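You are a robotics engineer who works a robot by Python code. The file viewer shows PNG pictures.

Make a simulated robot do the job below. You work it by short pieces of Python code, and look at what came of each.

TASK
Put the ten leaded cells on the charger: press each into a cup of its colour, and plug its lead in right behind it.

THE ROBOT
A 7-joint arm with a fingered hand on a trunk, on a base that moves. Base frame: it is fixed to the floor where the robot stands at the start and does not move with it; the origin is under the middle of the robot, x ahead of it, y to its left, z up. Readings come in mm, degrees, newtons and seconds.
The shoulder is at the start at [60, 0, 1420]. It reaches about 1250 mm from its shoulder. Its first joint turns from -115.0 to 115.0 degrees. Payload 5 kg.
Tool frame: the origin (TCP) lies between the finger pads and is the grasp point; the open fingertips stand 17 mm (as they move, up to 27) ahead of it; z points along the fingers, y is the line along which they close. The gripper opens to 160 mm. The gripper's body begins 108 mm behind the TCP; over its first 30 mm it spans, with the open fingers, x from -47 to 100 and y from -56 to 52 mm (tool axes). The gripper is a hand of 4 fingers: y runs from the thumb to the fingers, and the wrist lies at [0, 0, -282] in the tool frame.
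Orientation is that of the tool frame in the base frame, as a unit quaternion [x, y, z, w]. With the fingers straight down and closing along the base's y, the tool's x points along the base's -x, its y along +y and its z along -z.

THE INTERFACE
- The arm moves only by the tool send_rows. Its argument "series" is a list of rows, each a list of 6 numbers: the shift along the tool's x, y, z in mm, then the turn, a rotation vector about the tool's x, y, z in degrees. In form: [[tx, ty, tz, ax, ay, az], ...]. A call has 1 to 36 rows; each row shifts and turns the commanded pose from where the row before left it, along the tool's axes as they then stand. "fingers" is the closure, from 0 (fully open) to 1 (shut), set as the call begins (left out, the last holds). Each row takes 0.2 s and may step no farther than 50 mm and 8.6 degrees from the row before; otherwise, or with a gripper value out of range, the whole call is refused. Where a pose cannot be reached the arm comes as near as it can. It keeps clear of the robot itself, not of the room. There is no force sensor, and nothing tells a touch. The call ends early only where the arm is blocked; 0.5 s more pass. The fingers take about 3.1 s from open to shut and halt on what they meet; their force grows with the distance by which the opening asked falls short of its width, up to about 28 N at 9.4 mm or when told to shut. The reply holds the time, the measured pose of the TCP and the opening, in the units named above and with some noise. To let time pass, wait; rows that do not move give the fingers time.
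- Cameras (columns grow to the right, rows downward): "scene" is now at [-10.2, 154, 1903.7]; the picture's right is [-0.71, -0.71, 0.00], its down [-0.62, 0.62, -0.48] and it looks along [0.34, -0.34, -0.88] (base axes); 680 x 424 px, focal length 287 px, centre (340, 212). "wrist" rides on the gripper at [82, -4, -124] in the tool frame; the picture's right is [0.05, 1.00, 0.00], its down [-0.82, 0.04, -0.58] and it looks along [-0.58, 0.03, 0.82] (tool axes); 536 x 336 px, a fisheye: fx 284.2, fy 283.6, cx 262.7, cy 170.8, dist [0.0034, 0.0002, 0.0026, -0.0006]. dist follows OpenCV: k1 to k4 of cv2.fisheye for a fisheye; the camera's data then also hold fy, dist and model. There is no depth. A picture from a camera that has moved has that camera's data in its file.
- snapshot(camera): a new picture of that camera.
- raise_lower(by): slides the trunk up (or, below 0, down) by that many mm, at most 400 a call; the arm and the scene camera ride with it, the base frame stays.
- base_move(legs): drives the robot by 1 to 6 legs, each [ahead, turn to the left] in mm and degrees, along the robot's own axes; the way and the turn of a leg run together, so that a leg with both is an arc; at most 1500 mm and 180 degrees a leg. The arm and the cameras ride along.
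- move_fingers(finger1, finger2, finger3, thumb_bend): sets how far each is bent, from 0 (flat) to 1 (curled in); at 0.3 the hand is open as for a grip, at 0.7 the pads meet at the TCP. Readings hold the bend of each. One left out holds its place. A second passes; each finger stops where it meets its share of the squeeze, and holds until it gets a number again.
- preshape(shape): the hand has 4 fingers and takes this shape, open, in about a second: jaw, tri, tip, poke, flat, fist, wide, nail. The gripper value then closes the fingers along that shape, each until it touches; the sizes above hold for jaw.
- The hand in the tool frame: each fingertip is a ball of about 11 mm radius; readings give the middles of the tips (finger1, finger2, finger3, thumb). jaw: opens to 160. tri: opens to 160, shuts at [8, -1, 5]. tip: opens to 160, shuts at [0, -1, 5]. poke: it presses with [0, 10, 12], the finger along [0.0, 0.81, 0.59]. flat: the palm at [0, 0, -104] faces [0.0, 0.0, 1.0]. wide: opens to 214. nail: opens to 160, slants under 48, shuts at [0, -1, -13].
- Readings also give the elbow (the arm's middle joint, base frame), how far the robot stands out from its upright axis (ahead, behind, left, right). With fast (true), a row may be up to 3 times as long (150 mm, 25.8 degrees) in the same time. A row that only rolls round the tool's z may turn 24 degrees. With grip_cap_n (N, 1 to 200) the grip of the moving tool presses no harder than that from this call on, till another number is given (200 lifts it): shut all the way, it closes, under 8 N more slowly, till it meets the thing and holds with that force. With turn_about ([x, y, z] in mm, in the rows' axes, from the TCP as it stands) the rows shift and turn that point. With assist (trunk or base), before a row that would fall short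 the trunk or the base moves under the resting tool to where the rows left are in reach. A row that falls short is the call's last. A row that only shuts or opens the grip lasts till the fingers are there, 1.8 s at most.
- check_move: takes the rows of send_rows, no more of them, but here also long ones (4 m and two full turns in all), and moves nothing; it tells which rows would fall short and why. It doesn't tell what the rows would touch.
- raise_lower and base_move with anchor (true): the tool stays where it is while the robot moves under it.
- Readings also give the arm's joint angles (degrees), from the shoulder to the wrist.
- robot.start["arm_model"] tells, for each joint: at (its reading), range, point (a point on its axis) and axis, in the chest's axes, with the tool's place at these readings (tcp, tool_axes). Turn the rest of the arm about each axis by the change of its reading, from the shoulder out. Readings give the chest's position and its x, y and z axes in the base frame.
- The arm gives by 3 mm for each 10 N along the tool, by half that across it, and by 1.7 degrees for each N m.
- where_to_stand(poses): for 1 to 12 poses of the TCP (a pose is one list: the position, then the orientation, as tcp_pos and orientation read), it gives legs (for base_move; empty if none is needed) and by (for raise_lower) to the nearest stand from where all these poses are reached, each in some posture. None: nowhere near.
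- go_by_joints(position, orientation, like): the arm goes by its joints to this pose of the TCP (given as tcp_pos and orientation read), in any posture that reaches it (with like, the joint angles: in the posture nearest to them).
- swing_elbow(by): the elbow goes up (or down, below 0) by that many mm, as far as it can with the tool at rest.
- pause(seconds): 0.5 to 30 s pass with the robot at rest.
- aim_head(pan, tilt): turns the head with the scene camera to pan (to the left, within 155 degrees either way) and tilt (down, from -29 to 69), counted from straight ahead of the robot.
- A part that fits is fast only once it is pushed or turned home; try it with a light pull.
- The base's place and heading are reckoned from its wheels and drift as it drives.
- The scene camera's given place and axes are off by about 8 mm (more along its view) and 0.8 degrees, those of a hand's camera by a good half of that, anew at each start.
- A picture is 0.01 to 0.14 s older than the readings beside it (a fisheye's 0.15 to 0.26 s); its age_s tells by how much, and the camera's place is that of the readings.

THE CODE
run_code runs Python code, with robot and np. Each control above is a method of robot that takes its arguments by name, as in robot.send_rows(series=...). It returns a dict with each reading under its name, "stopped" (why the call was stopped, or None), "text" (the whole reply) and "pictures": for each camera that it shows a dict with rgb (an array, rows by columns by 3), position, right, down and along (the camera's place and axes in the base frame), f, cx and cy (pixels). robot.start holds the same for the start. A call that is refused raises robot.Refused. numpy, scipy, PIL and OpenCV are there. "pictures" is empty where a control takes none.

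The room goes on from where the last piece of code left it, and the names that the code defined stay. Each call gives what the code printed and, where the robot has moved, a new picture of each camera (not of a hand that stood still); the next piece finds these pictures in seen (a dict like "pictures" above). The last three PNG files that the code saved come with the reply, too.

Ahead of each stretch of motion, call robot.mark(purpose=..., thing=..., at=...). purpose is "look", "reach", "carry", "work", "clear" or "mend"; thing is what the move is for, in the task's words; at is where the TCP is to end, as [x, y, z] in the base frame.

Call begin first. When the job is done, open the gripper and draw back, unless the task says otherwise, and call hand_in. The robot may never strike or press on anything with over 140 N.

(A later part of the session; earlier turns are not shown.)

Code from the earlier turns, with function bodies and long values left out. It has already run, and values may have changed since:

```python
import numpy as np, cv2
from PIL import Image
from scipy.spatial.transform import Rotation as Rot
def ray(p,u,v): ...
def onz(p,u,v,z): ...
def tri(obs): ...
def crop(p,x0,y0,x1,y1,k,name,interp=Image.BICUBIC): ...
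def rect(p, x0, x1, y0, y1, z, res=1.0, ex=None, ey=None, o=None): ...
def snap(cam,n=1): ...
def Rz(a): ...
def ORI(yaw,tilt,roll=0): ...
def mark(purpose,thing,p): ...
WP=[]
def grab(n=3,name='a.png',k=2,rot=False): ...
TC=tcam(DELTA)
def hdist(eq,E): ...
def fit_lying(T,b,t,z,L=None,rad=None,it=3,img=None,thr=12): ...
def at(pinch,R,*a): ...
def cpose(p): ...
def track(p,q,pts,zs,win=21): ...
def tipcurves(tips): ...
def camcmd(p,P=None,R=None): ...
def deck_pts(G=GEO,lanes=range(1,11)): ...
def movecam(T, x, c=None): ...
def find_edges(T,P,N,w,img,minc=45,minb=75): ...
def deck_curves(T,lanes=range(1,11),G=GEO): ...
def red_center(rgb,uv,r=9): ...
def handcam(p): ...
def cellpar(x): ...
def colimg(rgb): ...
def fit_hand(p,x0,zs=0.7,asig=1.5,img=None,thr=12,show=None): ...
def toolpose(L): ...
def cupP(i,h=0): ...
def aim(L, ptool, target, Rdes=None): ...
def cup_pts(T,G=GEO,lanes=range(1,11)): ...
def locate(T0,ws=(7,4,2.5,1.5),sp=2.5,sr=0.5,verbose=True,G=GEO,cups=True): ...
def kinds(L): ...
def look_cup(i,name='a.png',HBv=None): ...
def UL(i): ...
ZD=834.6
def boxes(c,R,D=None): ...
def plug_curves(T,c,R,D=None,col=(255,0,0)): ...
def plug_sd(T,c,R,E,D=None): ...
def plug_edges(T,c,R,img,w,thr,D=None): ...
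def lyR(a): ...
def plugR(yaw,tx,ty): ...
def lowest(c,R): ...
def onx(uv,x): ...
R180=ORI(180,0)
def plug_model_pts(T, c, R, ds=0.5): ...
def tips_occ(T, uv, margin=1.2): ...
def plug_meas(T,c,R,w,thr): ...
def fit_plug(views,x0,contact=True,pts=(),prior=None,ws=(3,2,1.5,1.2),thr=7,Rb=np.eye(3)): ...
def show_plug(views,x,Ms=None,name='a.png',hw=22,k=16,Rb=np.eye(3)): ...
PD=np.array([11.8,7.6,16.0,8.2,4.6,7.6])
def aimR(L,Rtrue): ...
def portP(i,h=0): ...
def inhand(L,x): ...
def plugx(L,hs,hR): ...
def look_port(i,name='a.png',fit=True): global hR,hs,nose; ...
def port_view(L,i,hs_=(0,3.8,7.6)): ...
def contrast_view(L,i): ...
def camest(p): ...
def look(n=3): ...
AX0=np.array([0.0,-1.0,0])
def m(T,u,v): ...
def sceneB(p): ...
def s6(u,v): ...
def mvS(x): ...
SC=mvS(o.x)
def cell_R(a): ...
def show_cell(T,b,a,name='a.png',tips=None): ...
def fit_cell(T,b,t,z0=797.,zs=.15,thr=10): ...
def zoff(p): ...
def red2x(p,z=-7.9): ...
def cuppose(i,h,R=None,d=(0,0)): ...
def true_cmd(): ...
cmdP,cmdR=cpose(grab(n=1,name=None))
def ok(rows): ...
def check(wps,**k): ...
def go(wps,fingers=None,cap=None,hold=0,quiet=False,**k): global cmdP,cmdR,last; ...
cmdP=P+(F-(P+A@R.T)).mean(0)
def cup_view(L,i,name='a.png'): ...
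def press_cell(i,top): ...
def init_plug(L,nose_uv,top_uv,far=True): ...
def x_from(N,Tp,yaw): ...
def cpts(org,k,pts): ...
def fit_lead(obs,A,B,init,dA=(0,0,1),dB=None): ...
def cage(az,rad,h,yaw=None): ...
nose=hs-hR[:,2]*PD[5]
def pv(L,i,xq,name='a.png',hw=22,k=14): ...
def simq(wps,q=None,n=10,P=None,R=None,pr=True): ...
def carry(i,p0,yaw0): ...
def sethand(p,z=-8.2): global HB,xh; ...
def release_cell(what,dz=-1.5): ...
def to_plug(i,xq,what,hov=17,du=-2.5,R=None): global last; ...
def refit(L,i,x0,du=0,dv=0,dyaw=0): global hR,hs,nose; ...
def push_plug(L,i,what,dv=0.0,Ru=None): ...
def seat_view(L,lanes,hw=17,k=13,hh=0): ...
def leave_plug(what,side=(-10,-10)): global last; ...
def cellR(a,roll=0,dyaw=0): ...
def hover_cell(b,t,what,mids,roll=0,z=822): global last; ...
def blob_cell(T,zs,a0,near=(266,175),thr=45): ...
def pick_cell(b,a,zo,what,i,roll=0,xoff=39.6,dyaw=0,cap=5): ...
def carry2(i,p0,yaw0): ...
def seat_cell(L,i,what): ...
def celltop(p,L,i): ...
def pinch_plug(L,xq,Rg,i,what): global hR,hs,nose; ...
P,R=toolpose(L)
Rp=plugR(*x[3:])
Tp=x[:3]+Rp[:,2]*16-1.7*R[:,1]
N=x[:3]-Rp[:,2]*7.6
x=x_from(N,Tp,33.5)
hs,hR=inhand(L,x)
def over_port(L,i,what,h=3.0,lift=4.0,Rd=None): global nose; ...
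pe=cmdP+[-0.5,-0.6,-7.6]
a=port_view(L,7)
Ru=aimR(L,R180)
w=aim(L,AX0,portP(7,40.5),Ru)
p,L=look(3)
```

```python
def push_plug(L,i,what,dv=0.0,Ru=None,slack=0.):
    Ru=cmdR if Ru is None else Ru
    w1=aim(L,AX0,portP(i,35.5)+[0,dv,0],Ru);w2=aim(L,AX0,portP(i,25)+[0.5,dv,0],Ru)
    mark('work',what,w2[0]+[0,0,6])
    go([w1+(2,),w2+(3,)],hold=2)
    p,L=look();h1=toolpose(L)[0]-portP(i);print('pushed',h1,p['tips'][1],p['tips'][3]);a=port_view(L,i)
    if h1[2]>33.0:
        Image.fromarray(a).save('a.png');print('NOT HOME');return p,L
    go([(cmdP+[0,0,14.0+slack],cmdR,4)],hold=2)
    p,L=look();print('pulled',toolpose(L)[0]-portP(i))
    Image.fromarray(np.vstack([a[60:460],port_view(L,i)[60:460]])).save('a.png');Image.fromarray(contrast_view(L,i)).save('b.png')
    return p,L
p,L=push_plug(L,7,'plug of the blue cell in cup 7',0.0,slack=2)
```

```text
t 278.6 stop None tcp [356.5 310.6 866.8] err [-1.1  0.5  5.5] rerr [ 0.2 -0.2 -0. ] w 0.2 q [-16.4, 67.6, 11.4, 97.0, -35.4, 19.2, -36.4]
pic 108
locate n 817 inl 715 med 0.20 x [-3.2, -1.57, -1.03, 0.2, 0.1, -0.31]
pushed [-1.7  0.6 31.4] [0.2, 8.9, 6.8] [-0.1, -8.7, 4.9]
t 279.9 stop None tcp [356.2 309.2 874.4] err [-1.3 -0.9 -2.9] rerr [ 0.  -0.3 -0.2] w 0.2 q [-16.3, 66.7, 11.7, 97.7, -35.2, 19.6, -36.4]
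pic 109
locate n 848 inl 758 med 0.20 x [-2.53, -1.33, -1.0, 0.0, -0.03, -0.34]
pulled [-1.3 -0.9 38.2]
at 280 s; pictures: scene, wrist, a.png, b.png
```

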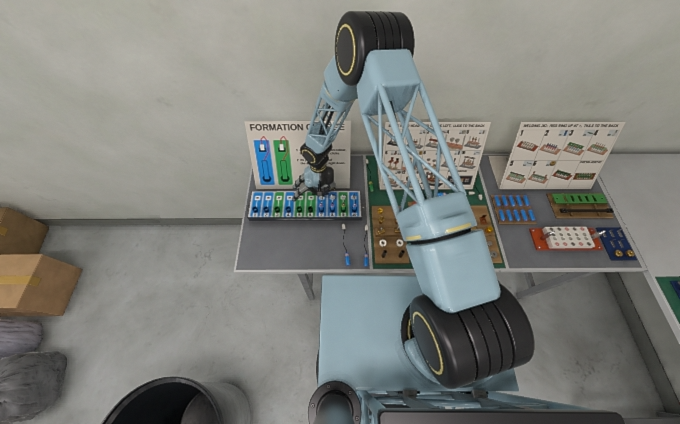

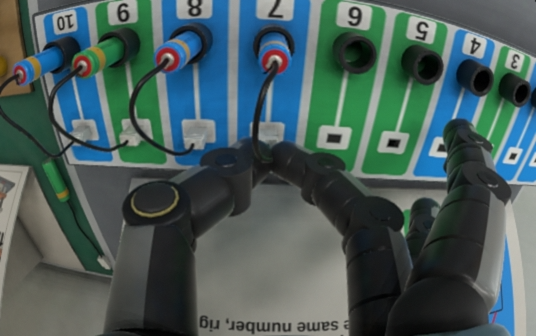

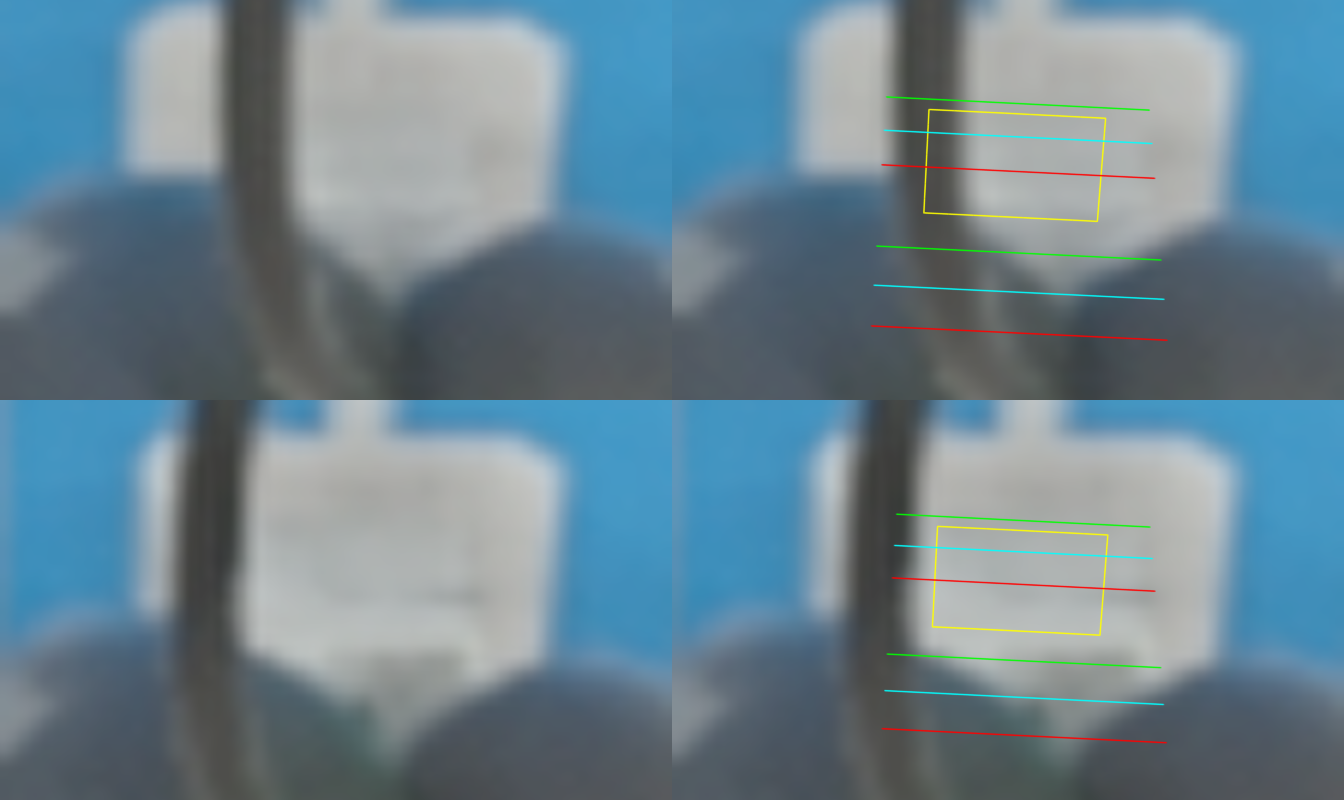

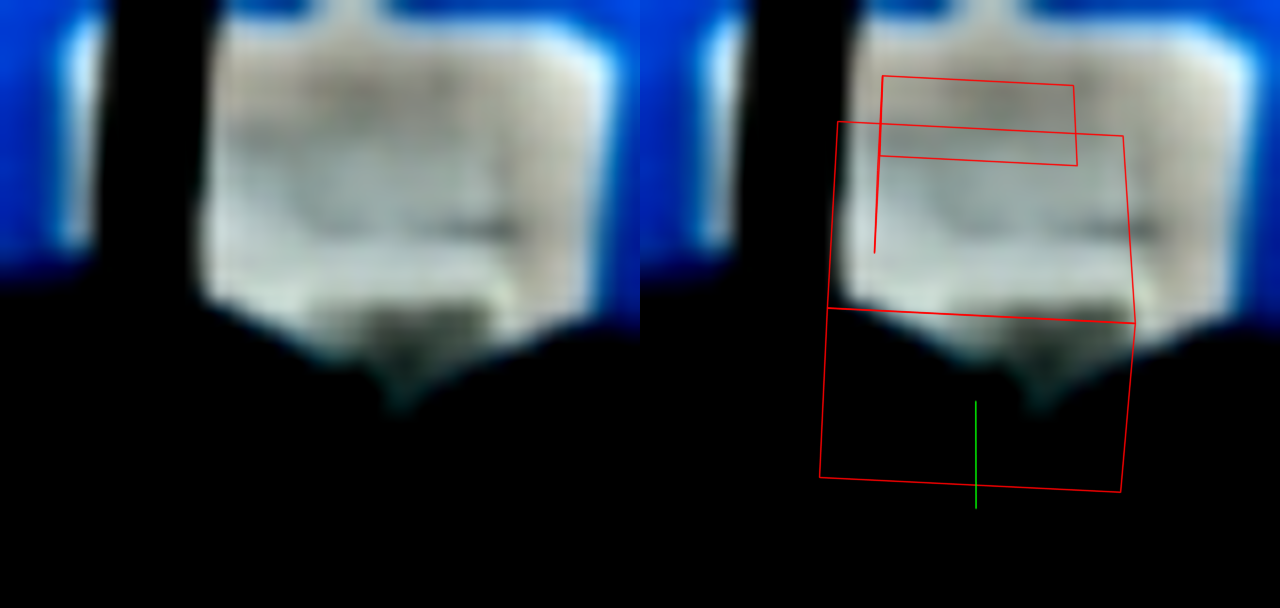

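```python
ps=snap('scene',6);crop(ps,345,140,535,280,7,'a.png',Image.LANCZOS)
Image.fromarray(WP[37]['rgb']).resize((1340,840),Image.BICUBIC).save('b.png')
Image.fromarray(WP[38]['rgb']).resize((1340,840),Image.BICUBIC).save('c.png')
```

```text
at 280 s; pictures: a.png, b.png, c.png
```

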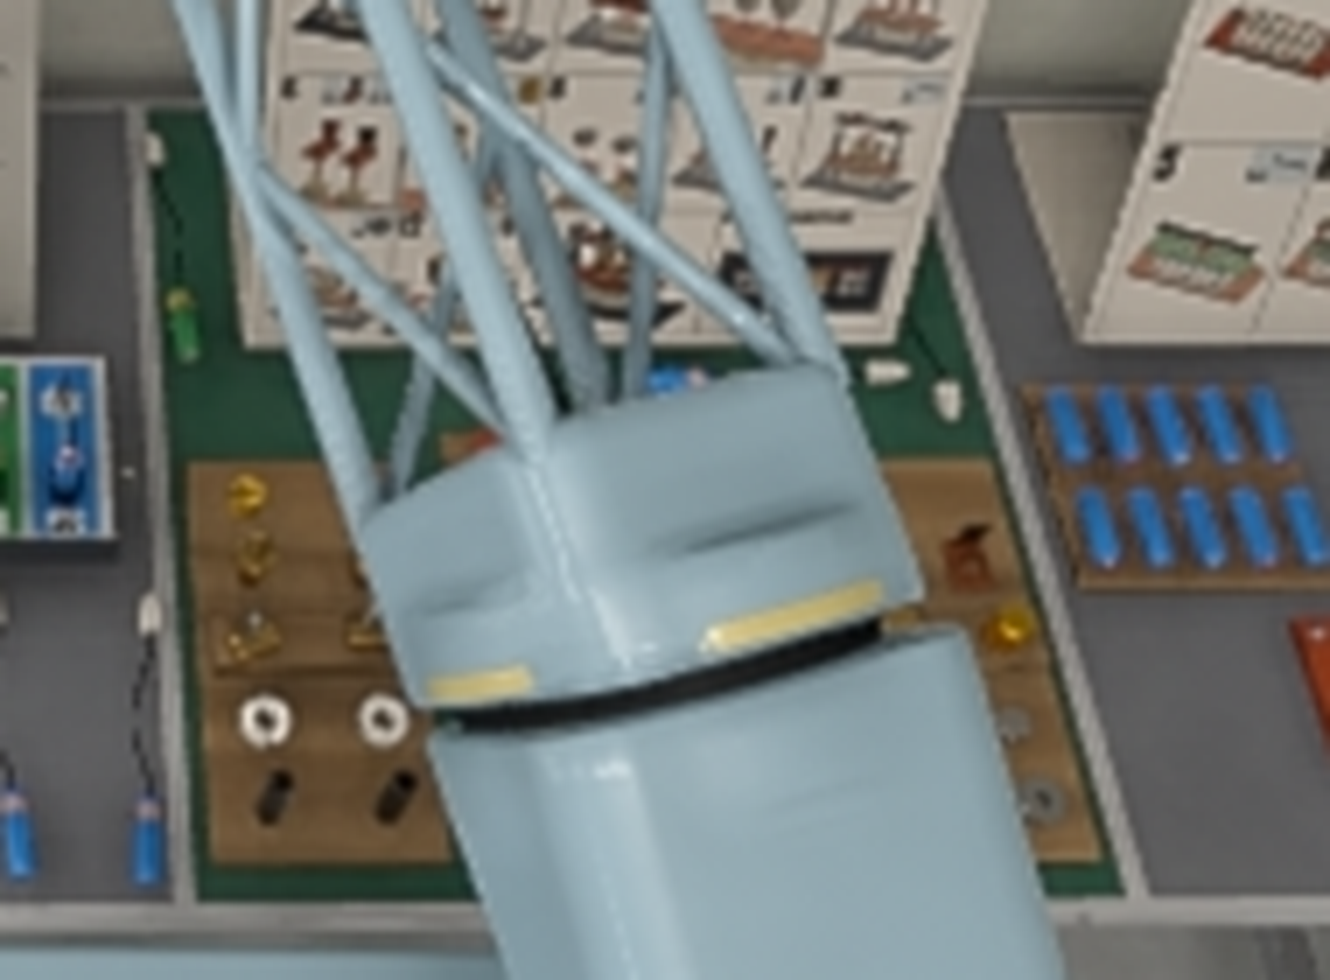

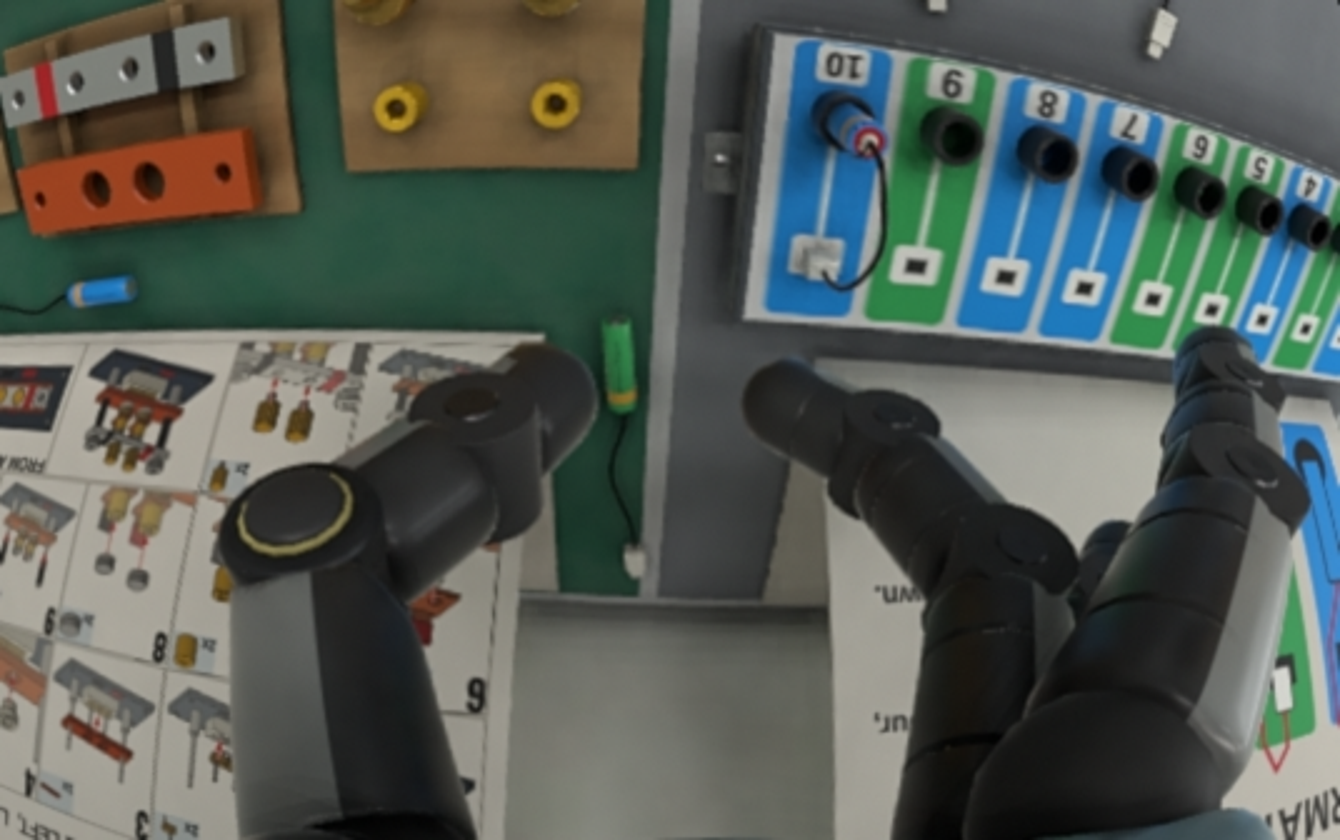

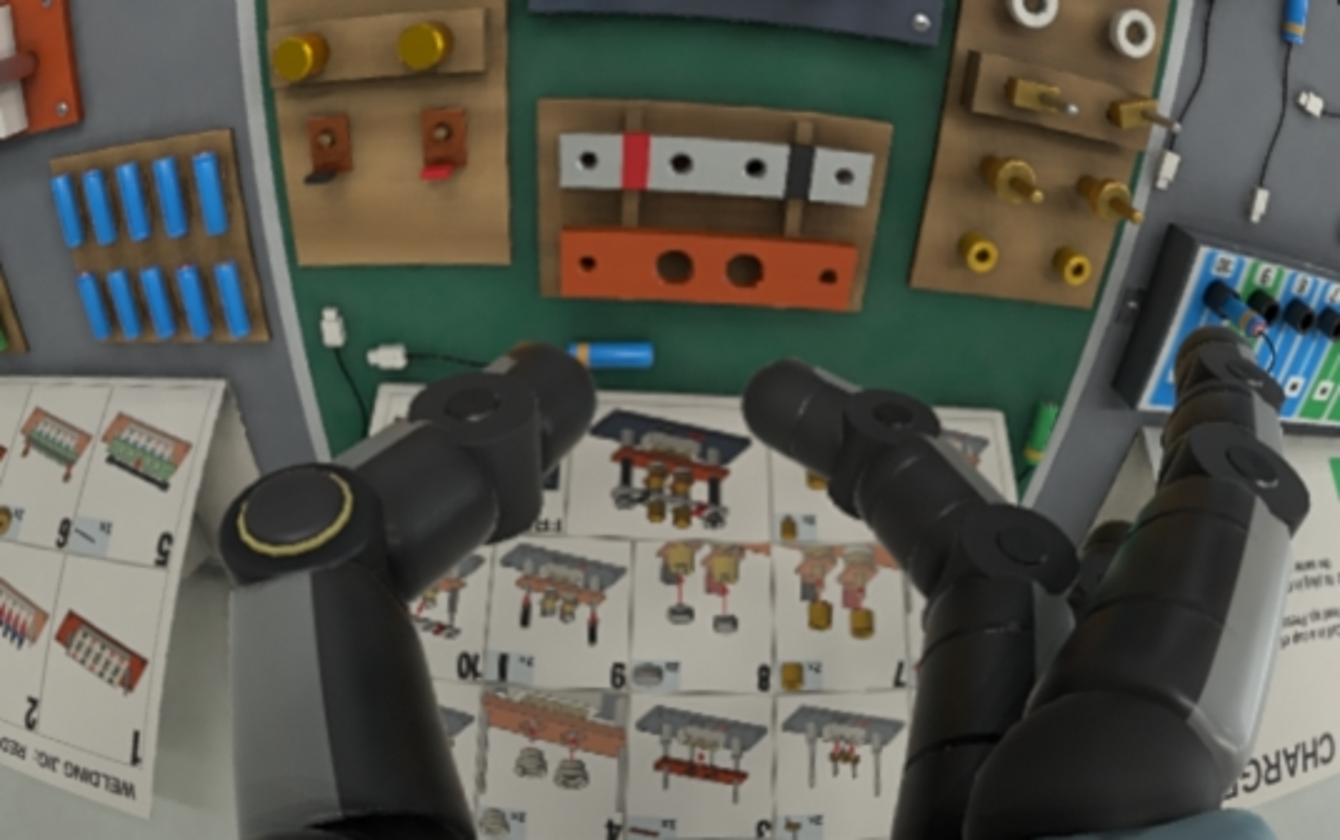

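```python
q=WP[87];crop(q,0,110,536,336,3,'a.png')
Image.fromarray(WP[43]['rgb']).resize((1340,840),Image.BICUBIC).save('b.png')
for k,q in enumerate(WP[:31]):
    P,R=q['tcp'];print(k,P,'x',np.round(R[:,0],2).tolist(),'z',np.round(R[:,2],2).tolist(),q['tips'][1],q['tips'][3])
```

```text
0 [201.7  86.8 877.6] x [0.01, 0.93, -0.37] z [0.0, -0.37, -0.93] [-0.6, 23.8, -10.6] [-0.6, -25.9, -14.0]
1 [201.4  86.9 877.1] x [0.0, 0.93, -0.37] z [0.0, -0.37, -0.93] [0.2, 89.3, 7.1] [0.0, -88.1, 4.7]
2 [214.   56.4 843.7] x [0.0, 0.93, -0.37] z [0.0, -0.37, -0.93] [0.2, 15.4, 3.4] [0.2, -26.7, 2.7]
3 [215.2  51.2 819.9] x [0.0, 0.93, -0.37] z [-0.0, -0.37, -0.93] [0.4, 25.6, 6.2] [-0.4, -27.2, 2.7]
4 [214.8  51.6 820.6] x [-0.0, 0.93, -0.37] z [-0.01, -0.37, -0.93] [0.4, 25.6, 6.2] [-0.4, -27.2, 2.7]
5 [211.5  51.5 819.7] x [-0.01, 0.93, -0.37] z [-0.01, -0.37, -0.93] [0.1, 20.4, 6.1] [0.0, -23.9, 3.6]
6 [215.3  56.7 820.4] x [0.0, 0.93, -0.37] z [0.0, -0.37, -0.93] [0.3, 13.0, 6.3] [-0.3, -15.2, 4.0]
7 [214.5  56.  834.6] x [0.0, 0.93, -0.37] z [0.0, -0.37, -0.93] [-0.1, 7.9, 5.0] [0.7, -11.2, 1.6]
8 [215.6  52.7 815.8] x [0.0, 1.0, -0.0] z [-0.0, -0.0, -1.0] [0.0, 21.2, -11.8] [-0.6, -25.0, -13.3]
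9 [214.1  50.6 798.7] x [0.0, 1.0, -0.0] z [-0.0, -0.0, -1.0] [0.0, 21.2, -11.8] [-0.6, -25.0, -13.3]
10 [213.9  52.  797.3] x [0.0, 1.0, -0.0] z [-0.0, -0.0, -1.0] [0.0, 21.2, -11.8] [-0.6, -25.0, -13.3]
11 [213.6  50.8 797.4] x [-0.0, 1.0, 0.0] z [-0.01, 0.0, -1.0] [-0.5, 15.9, -12.2] [0.4, -19.5, -13.7]
12 [212.2  51.4 820.7] x [-0.0, 1.0, 0.0] z [-0.01, 0.0, -1.0] [-0.1, 12.9, -12.1] [-0.5, -19.3, -14.9]
13 [213.6  49.6 837.1] x [-0.0, 1.0, -0.0] z [-0.0, -0.0, -1.0] [0.3, 12.7, -11.5] [-0.1, -17.8, -13.6]
14 [439.9 204.7 984.9] x [0.0, 0.0, 1.0] z [0.58, 0.82, -0.0] [0.3, 12.7, -11.5] [-0.1, -17.8, -13.6]
15 [439.9 204.7 984.9] x [0.0, 0.0, 1.0] z [0.58, 0.82, -0.0] [0.3, 12.7, -11.5] [-0.1, -17.8, -13.6]
16 [497.2 249.2 897.1] x [0.0, 0.0, 1.0] z [0.58, 0.82, -0.0] [0.3, 12.7, -11.5] [-0.1, -17.8, -13.6]
17 [498.3 248.4 886.8] x [0.0, -0.0, 1.0] z [0.57, 0.82, -0.0] [0.3, 12.7, -11.5] [-0.1, -17.8, -13.6]
18 [500.8 252.4 881.6] x [-0.0, 0.0, 1.0] z [0.57, 0.82, -0.0] [0.3, 12.7, -11.5] [-0.1, -17.8, -13.6]
19 [501.5 252.6 870.2] x [0.0, 0.0, 1.0] z [0.58, 0.82, -0.0] [0.3, 12.7, -11.5] [-0.4, -15.8, -13.7]
20 [500.5 252.3 870.2] x [0.0, 0.0, 1.0] z [0.57, 0.82, 0.0] [0.3, 12.7, -11.5] [0.7, -17.9, -13.6]
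21 [500.8 252.1 869.8] x [0.0, 0.0, 1.0] z [0.57, 0.82, -0.0] [0.3, 12.7, -11.5] [-0.3, -15.6, -14.3]
22 [475.2 215.6 914.2] x [0.15, 0.21, 0.97] z [0.56, 0.79, -0.26] [0.8, 24.7, -12.1] [-0.3, -26.9, -14.0]
23 [493.5 320.5 916.3] x [0.2, -0.93, 0.3] z [0.0, -0.31, -0.95] [0.3, 27.0, 6.4] [-0.2, -29.2, 5.1]
24 [497.5 310.3 875.2] x [0.36, -0.83, 0.42] z [-0.03, -0.46, -0.89] [0.3, 22.0, 6.0] [0.2, -24.2, 4.5]
25 [496.8 305.8 861. ] x [0.35, -0.83, 0.42] z [-0.03, -0.46, -0.89] [0.3, 22.0, 6.0] [0.2, -24.2, 4.5]
26 [496.1 305.2 859.7] x [0.35, -0.83, 0.42] z [-0.03, -0.46, -0.89] [0.2, 13.5, 6.4] [0.1, -16.3, 3.7]
27 [495.3 310.8 864.7] x [-0.02, -1.0, 0.0] z [-0.02, -0.0, -1.0] [0.2, 13.5, 6.4] [0.1, -16.3, 3.7]
28 [494.7 310.3 858.4] x [-0.01, -1.0, 0.0] z [-0.02, -0.0, -1.0] [0.4, 9.7, 5.9] [0.2, -15.5, 2.8]
29 [494.9 310.5 856.8] x [-0.01, -1.0, 0.0] z [-0.02, -0.0, -1.0] [0.1, 11.0, 5.7] [0.1, -14.1, 3.2]
30 [495.1 311.1 872.3] x [-0.01, -1.0, 0.0] z [-0.01, -0.0, -1.0] [0.1, 8.6, 4.0] [0.4, -13.1, 4.2]
at 280 s; pictures: a.png, b.png
```

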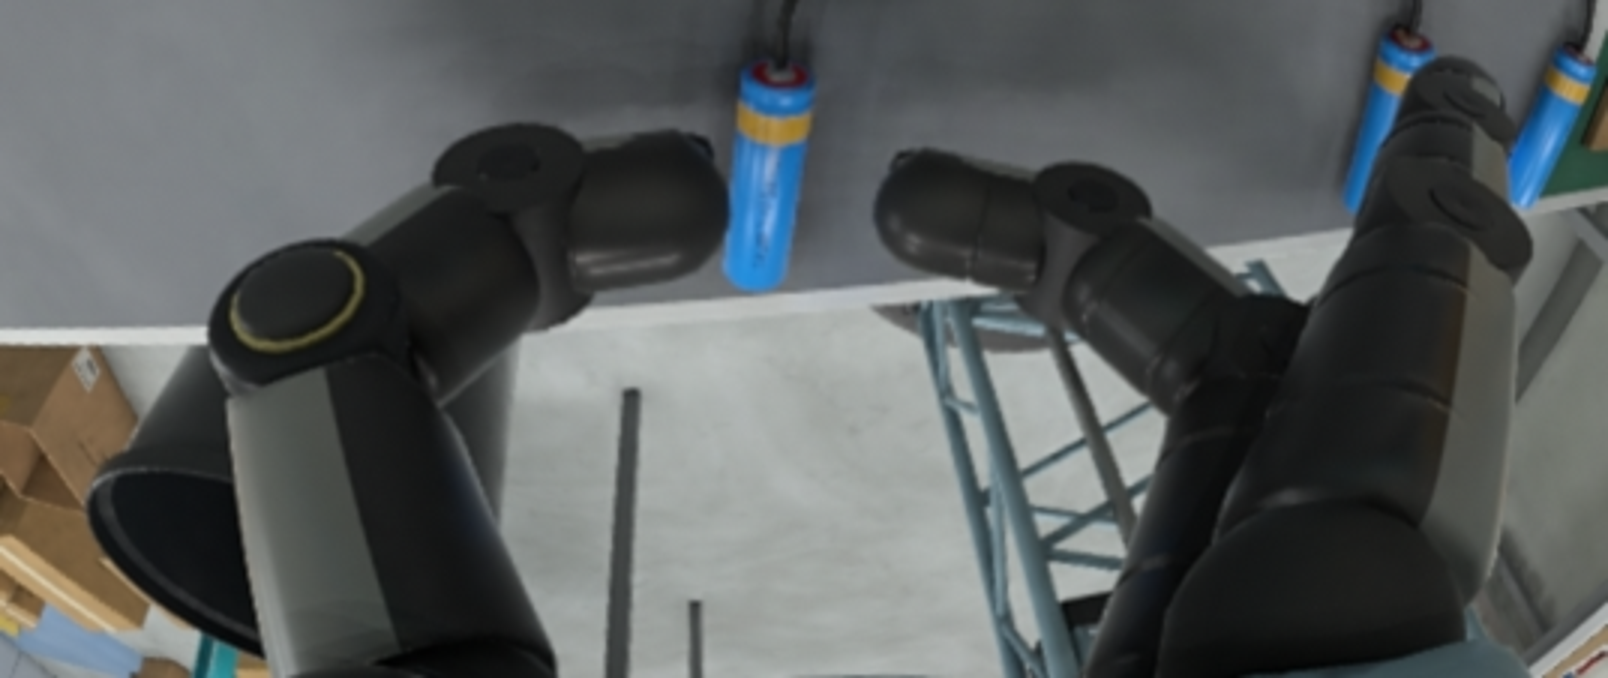

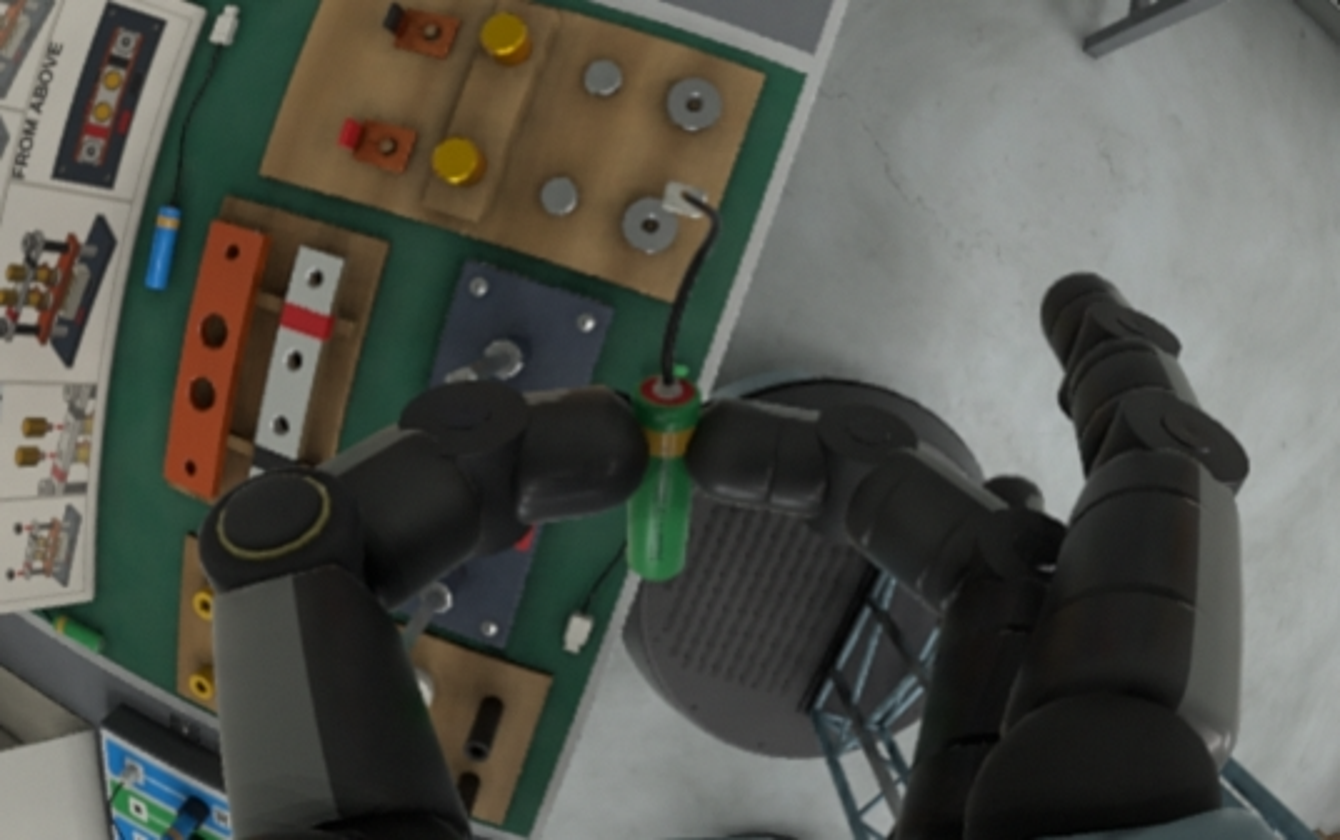

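```python
for nm,uv,xx in(('th ip',(508,163),13.5),('th mcp',(297,295),16),('f2 dip',(1092,197),11.5),('f2 pip',(1262,335),12),('f1 dip',(1462,92),41.5),('f1 pip',(1458,208),42)):
    o,d=ray(TC,*cpts((0,110),3,[uv])[0]);print(nm,o+d*(xx-o[0])/d[0])
def TW(k):
    q=WP[k];P=(q['tcp'][0]+cpose(q)[0])/2;return camcmd(q,P,q['tcp'][1])
T43,T38,T37=TW(43),TW(38),TW(37)
S=dict(SC);ps=snap('scene',6)
print({k:(np.round(v,2) if hasattr(v,'shape') and v.size<4 else None) for k,v in SC.items() if k!='rgb'},sceneB(ps)['position'])
Image.fromarray(rect(T43,700,1120,-20,400,800,0.4)).save('a.png')
Image.fromarray(rect(T38,540,1200,120,460,797,0.5)).save('b.png')
Image.fromarray(rect(T37,440,760,220,580,797,0.35)).save('c.png')
```

```text
th ip [ 13.5 -48.1 -23.6]
th mcp [ 16.  -67.8 -59.3]
f2 dip [ 11.5  45.4 -22.4]
f2 pip [ 12.   63.1 -54.9]
f1 dip [ 41.5 107.7 -29. ]
f1 pip [ 42.   76.5 -64.2]
{'position': array([ 407.8, -329.2, 1896.5]), 'right': array([ 1., -0.,  0.]), 'down': array([-0. , -0.9, -0.5]), 'along': array([ 0. ,  0.5, -0.9]), 'f': None, 'cx': None, 'cy': None} [ 415.5 -325.2 1903.8]
at 280 s; pictures: a.png, b.png, c.png
```

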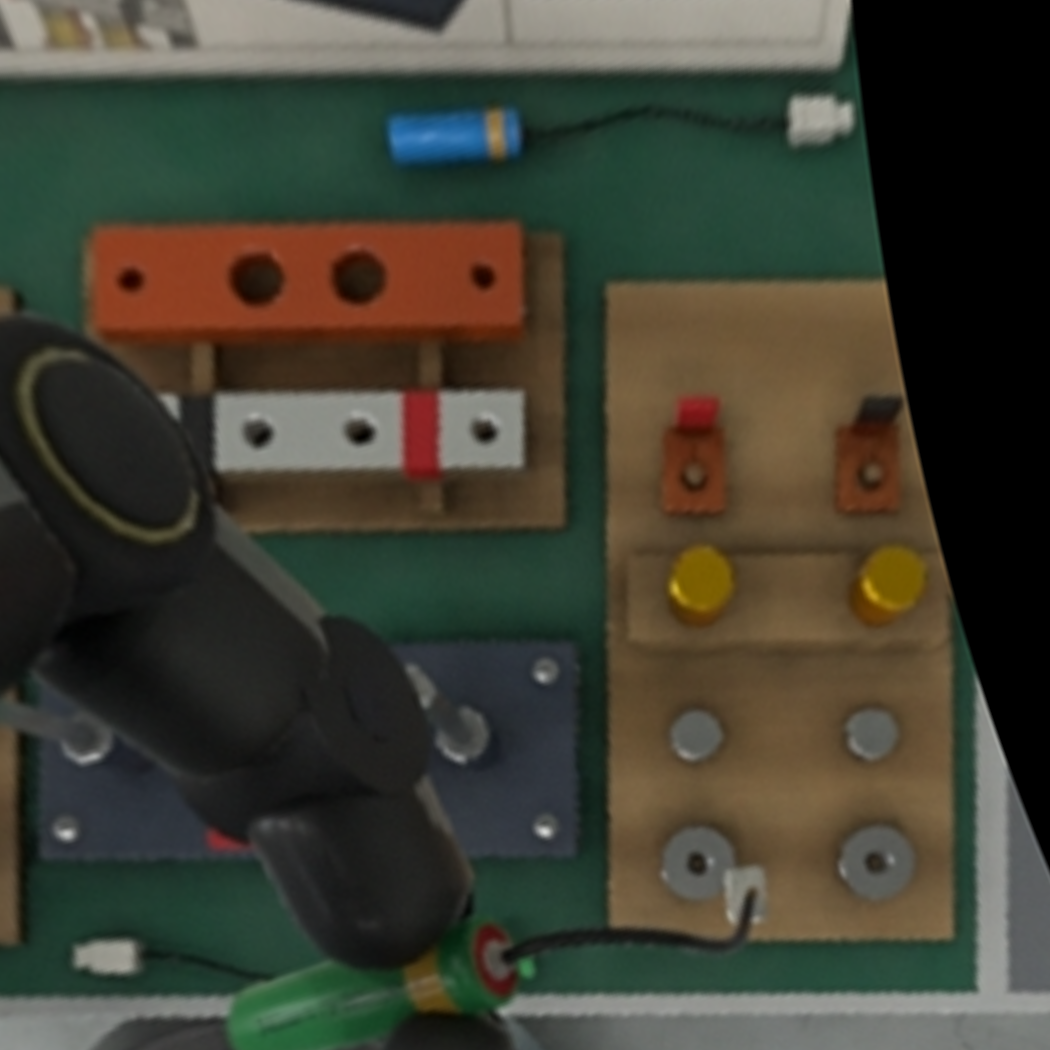

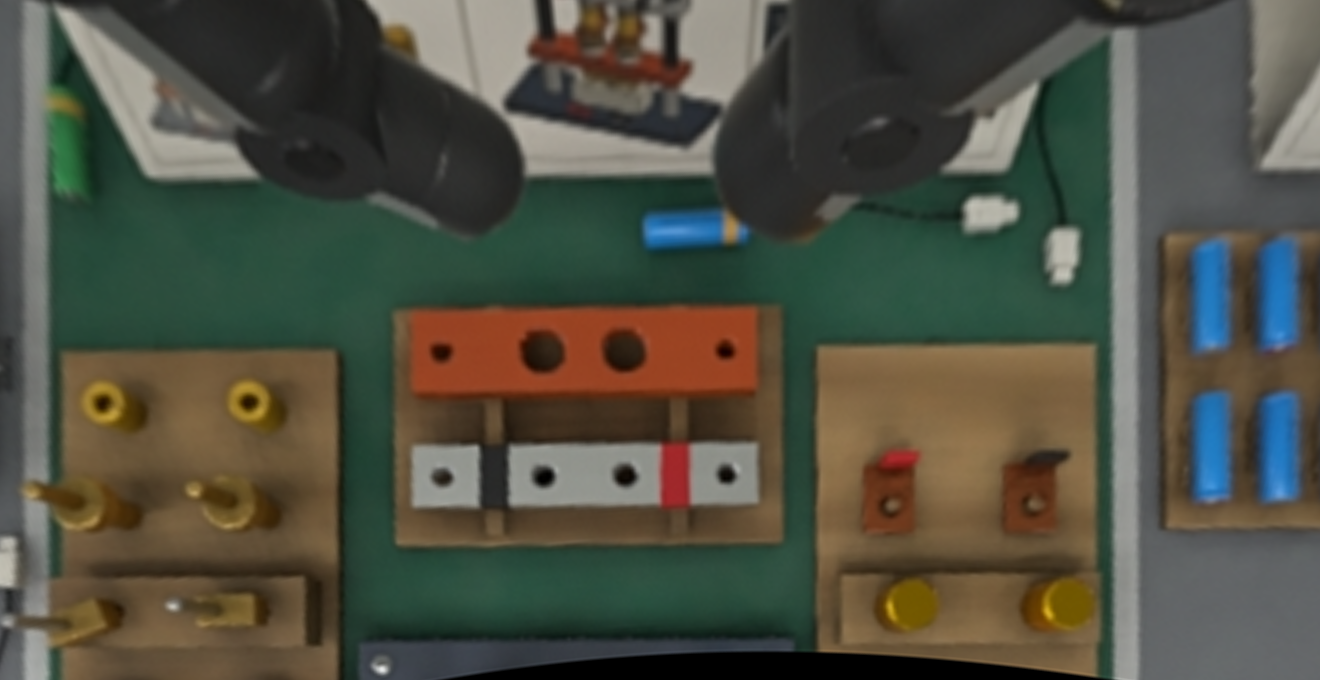

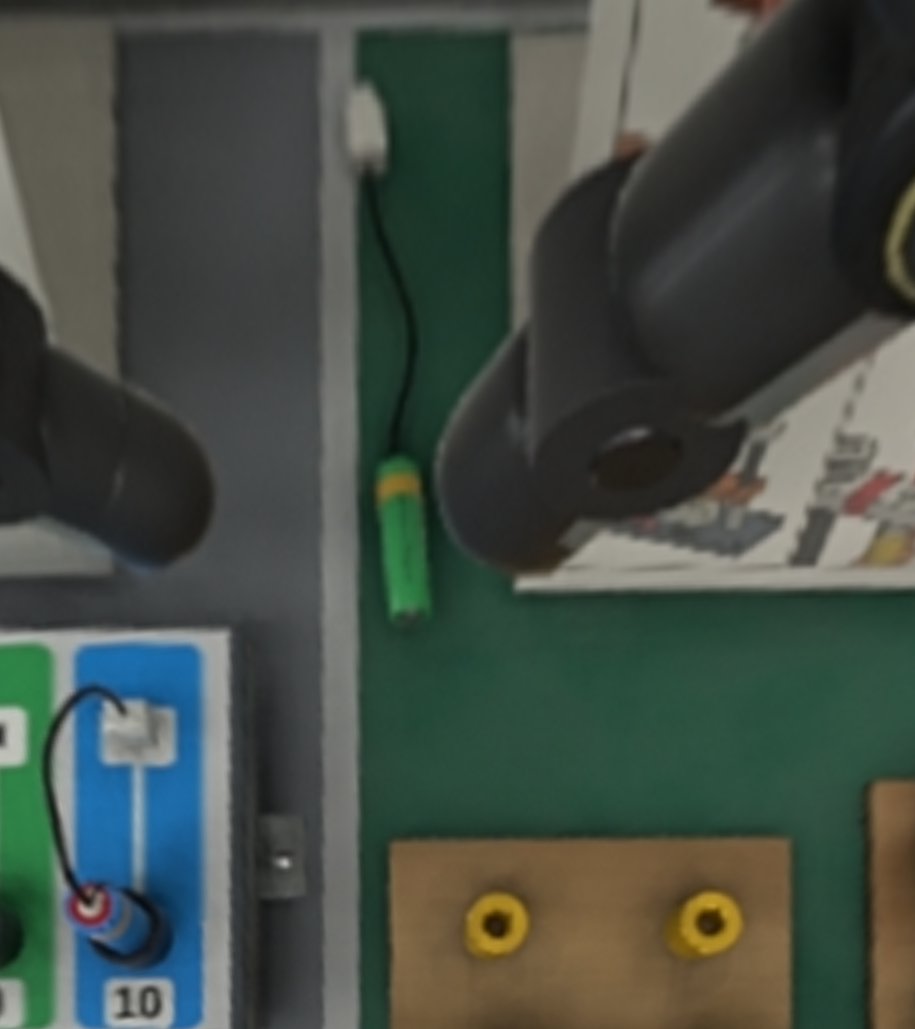

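```python
def sceneC(ps):
    S=dict(SC);S['rgb']=ps['rgb'];return S
crop(WP[52],0,160,130,336,6,'a.png',Image.LANCZOS)
crop(WP[43],120,80,300,290,5,'b.png',Image.LANCZOS)
crop(WP[73],400,0,536,160,6,'c.png',Image.LANCZOS)
```

```text
at 280 s; pictures: a.png, b.png, c.png
```

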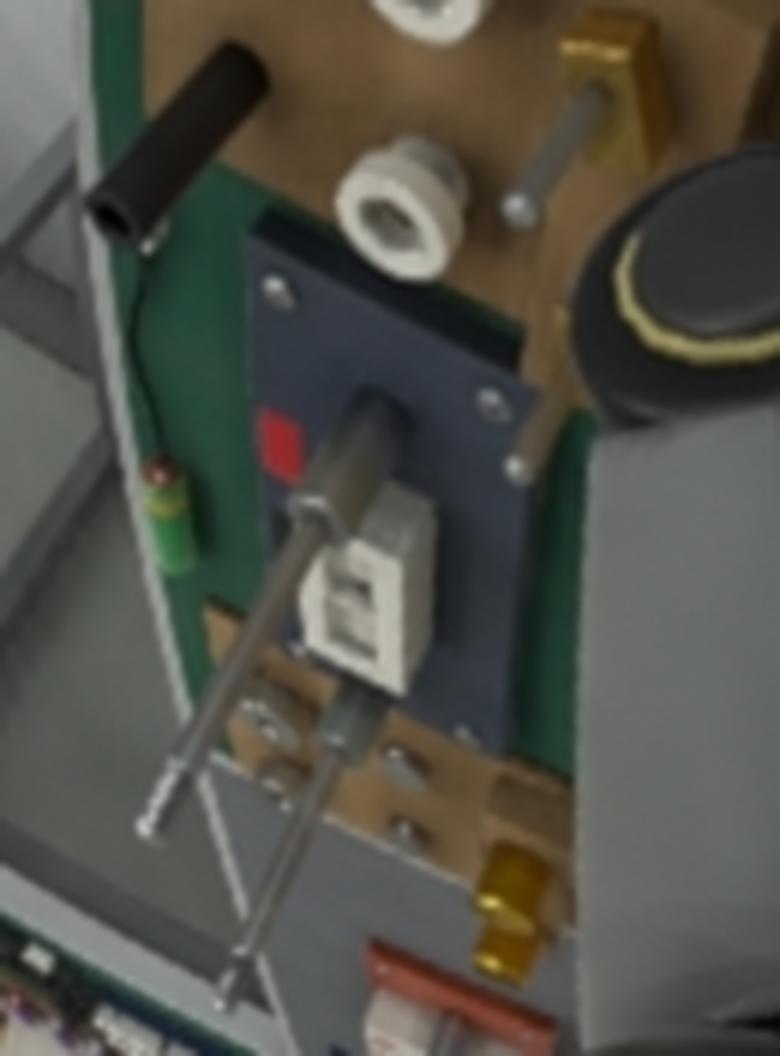

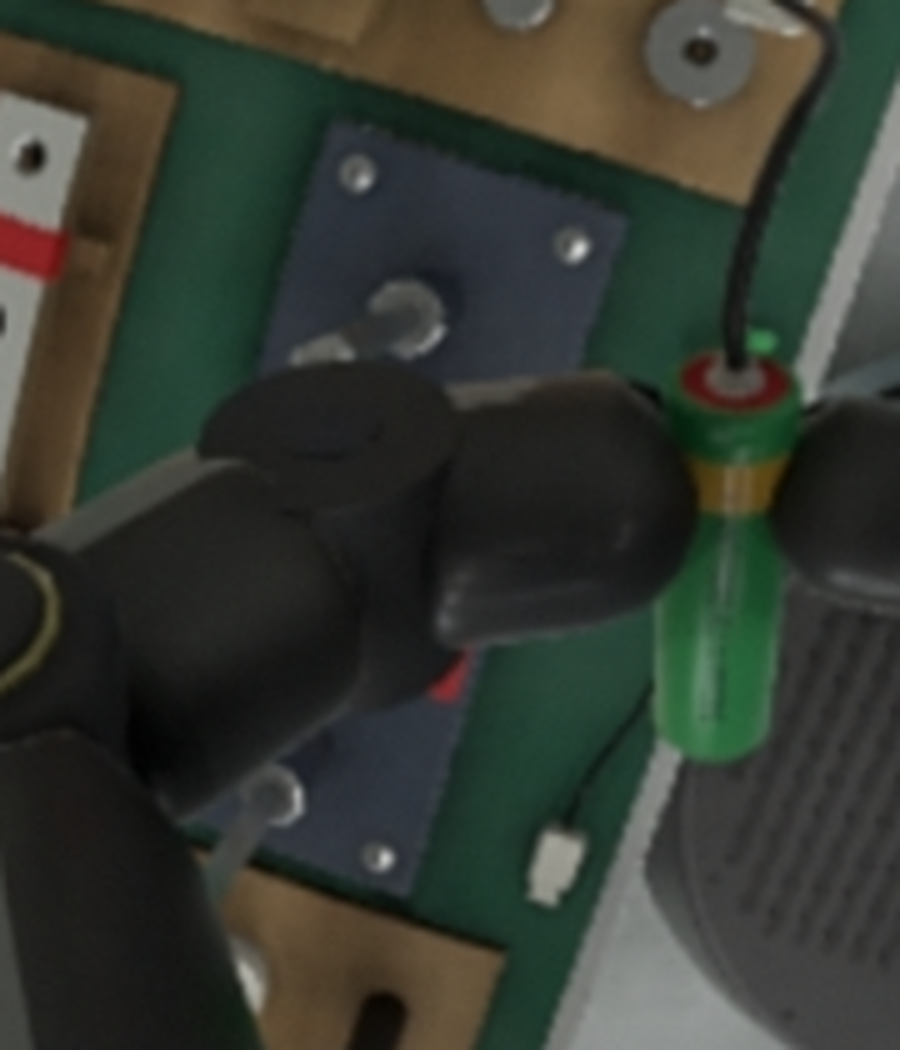

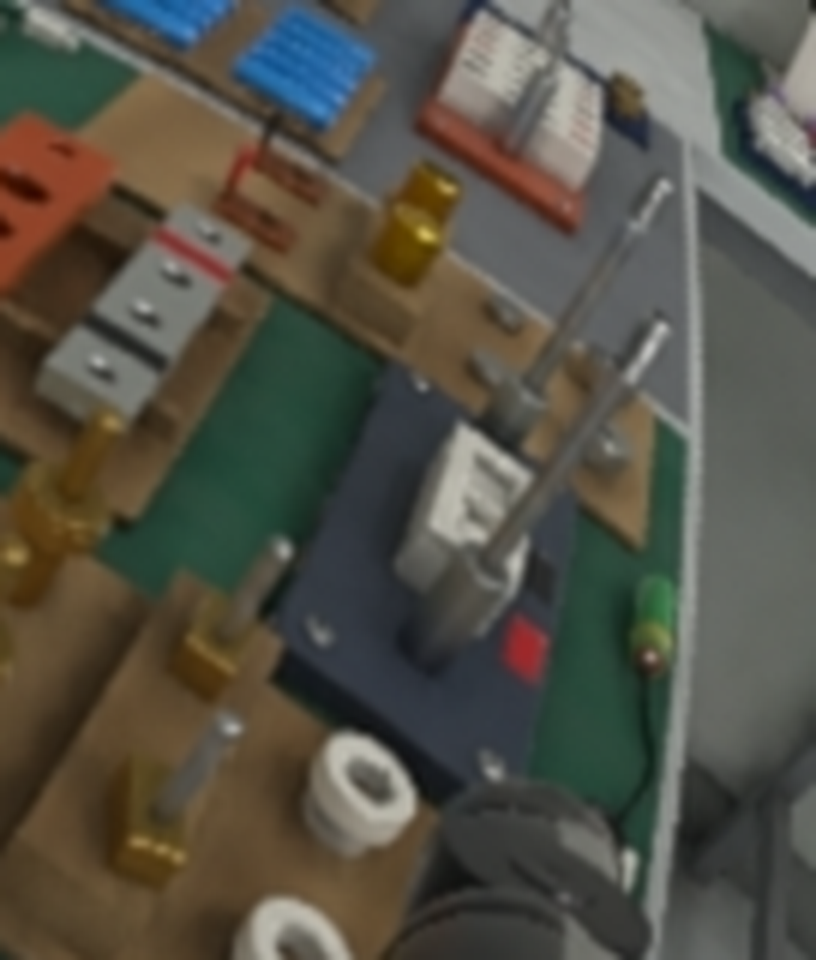

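```python
def LW(k):
    return locate(TW(k),ws=(8,5,2.5,1.5),verbose=False)
T52,T73=LW(52),LW(73)
A=lambda x,y:(T52,*cpts((0,160),6,[(x,y)])[0]);B=lambda x,y:(T43,*cpts((120,80),5,[(x,y)])[0]);C=lambda x,y:(T73,*cpts((400,0),6,[(x,y)])[0])
for nm,obs in [('plate FL top',[A(247,235),B(405,890)]),('screw FL',[A(278,288),B(378,857),C(490,762)]),('screw BR',[A(468,735),B(357,173),C(420,383)]),('screw FR',[A(298,650),B(572,245)]),
 ('collarL top',[A(315,510),B(275,797),C(480,570)]),('collarR top',[A(345,740),B(405,320),C(520,400)]),('rodL top',[A(150,825),C(660,325)]),('rodR top',[A(226,1000),C(662,185),B(305,355)]),
 ('clamp near back top',[A(400,570),C(420,530)]),('clamp far back top',[A(403,693),C(462,425)])]:
    X,e=tri(obs);print(nm,X,e)
print('plate FL bottom',onz(*A(265,207),797),'black pin base',onz(*A(240,65),800))
for z in(835,845,855): print('pin top',z,onz(*A(115,222),z))
print('G2',onz(*A(160,470),804),onz(*A(178,568),804),onz(*C(650,660),804),onz(*C(656,583),804))
```

```text
plate FL top [724.4  56.9 810.7] [0.6, 0.6]
screw FL [734.   67.9 813.6] [1.0, 0.1, 1.1]
screw BR [918.9 128.  813.8] [0.3, 0.5, 0.4]
screw FR [918.9  67.4 814.8] [1.2, 1.2]
collarL top [759.5  97.4 846.3] [1.1, 0.9, 2.0]
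collarR top [891.1  99.1 843.9] [1.3, 0.0, 1.3]
rodL top [756.4  99.1 935. ] [0.4, 0.4]
rodR top [893.2  99.  933.7] [0.3, 0.7, 0.9]
clamp near back top [775.  117.3 839.6] [2.6, 2.6]
clamp far back top [868.7 113.1 831.6] [0.3, 0.3]
plate FL bottom [730.4  52.7 797. ] black pin base [683.4  47.1 800. ]
pin top 835 [710.3  34.6 835. ]
pin top 845 [694.1  43.5 845. ]
pin top 855 [677.9  52.3 855. ]
G2 [873.1  11.8 804. ] [933.4  11.9 804. ] [873.9  13.7 804. ] [929.6  14.5 804. ]
at 280 s; pictures: none, as the robot has not moved
```

```python
RG2=ORI(282,0,7);ph=np.array([873,17,832.])
P1=cmdP+[-18,-22,105];R1=Rz(12)@cmdR
wG=[(np.array([600,210,1000.]),ORI(225,0)),(np.array([800,105,985.]),ORI(265,0,2)),(np.array([868,25,950.]),ORI(280,0,6)),(ph+[0,0,50],RG2,30),(ph,RG2,20)]
q=simq([(P1,R1)]+wG);print(check([(P1,R1)]+wG))
print('return')
wB=[(np.array([868,17,880.]),ORI(282,0,4)),(np.array([850,18,955.]),ORI(276,0,-8)),(np.array([700,20,962.]),ORI(265,0,-20)),(np.array([520,55,955.]),ORI(235,0,-12)),(np.array([330,120,935.]),ORI(195,0,-2)),(np.array([255,125,895.]),ORI(185,0)),(np.array([250,75,835.]),ORI(185,0)),(np.array([250,60,800.]),ORI(185,0))]
q=simq(wB,q,P=ph,R=RG2)
print('turn');simq([(np.array([250,60,825.]),ORI(275,0)),(np.array([250,60,825.]),ORI(365,0))],q,P=wB[-1][0],R=wB[-1][1]);
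```

```text
[-14.0, 56.0, 18.0, 105.0, -37.0, 25.0, -45.0] 0.0
[10.0, 48.0, 15.0, 127.0, -60.0, 13.0, -77.0] 0.0
[2.0, 51.0, -23.0, 136.0, -72.0, -19.0, -122.0] 0.0
[5.0, 63.0, -36.0, 139.0, -61.0, -41.0, -157.0] 0.0
[7.0, 73.0, -34.0, 135.0, -53.0, -46.0, -164.0] 0.0
[7.0, 79.0, -31.0, 131.0, -49.0, -47.0, -165.0] 0.0
25 every row is in reach
True
return
[5.0, 72.0, -33.0, 134.0, -55.0, -42.0, -161.0] 0.0
[5.0, 58.0, -29.0, 135.0, -84.0, -20.0, -127.0] 0.0
[-20.0, 60.0, -32.0, 135.0, -110.0, -30.0, -71.0] 0.0
[-31.0, 55.0, -21.0, 137.0, -84.0, -26.0, -46.0] 0.0
[-30.0, 55.0, 7.0, 124.0, -73.0, 4.0, 1.0] 0.0
[-32.0, 61.0, 12.0, 114.0, -64.0, 12.0, 6.0] 0.0
[-49.0, 67.0, -2.0, 114.0, -63.0, -2.0, 16.0] 0.0
[-55.0, 71.0, -7.0, 113.0, -59.0, -7.0, 16.0] 0.0
turn
[-72.0, 73.0, -24.0, 115.0, -77.0, -24.0, -46.0] 0.0
[-84.0, 80.0, -37.0, 115.0, -74.0, -38.0, -129.0] 0.0
at 280 s; pictures: scene, wrist
```

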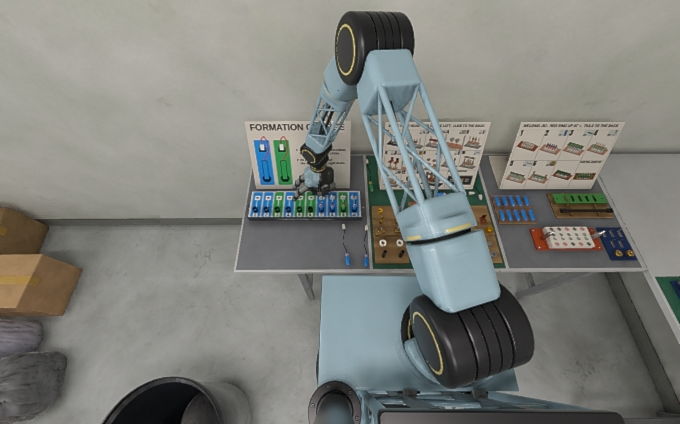

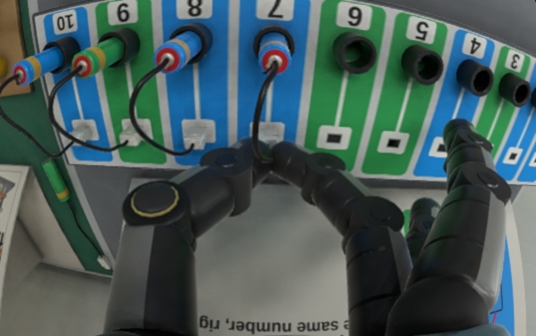

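```python
leave_plug('plug of the blue cell in cup 7',side=(20,0))
mark('reach','green cell',[873,17,798])
last=robot.preshape(shape='nail')
go(wG[:3]+[(ph+[0,0,68],RG2,25)],fingers=0.86,hold=1)
p=grab(name='a.png');T=camcmd(p);zo=zoff(p);print(zo,p['tips'])
Image.fromarray(rect(T,800,980,-20,160,804-zo,0.2)).save('b.png');TG=T
```

```text
t 287.4 stop None tcp [872.6  18.  899.1] err [-0.4  1.  -0.9] rerr [-0.1 -0.2 -0.1] w 23.1 q [5.2, 71.6, -35.4, 135.7, -55.3, -46.4, -161.8]
pic 110
-1.2751664767317834 [[29.9, 125.0, -15.4], [-0.7, 21.6, -12.5], [-29.9, 124.6, -15.4], [0.7, -24.4, -13.7]]
at 287 s; pictures: scene, wrist, a.png, b.png
```

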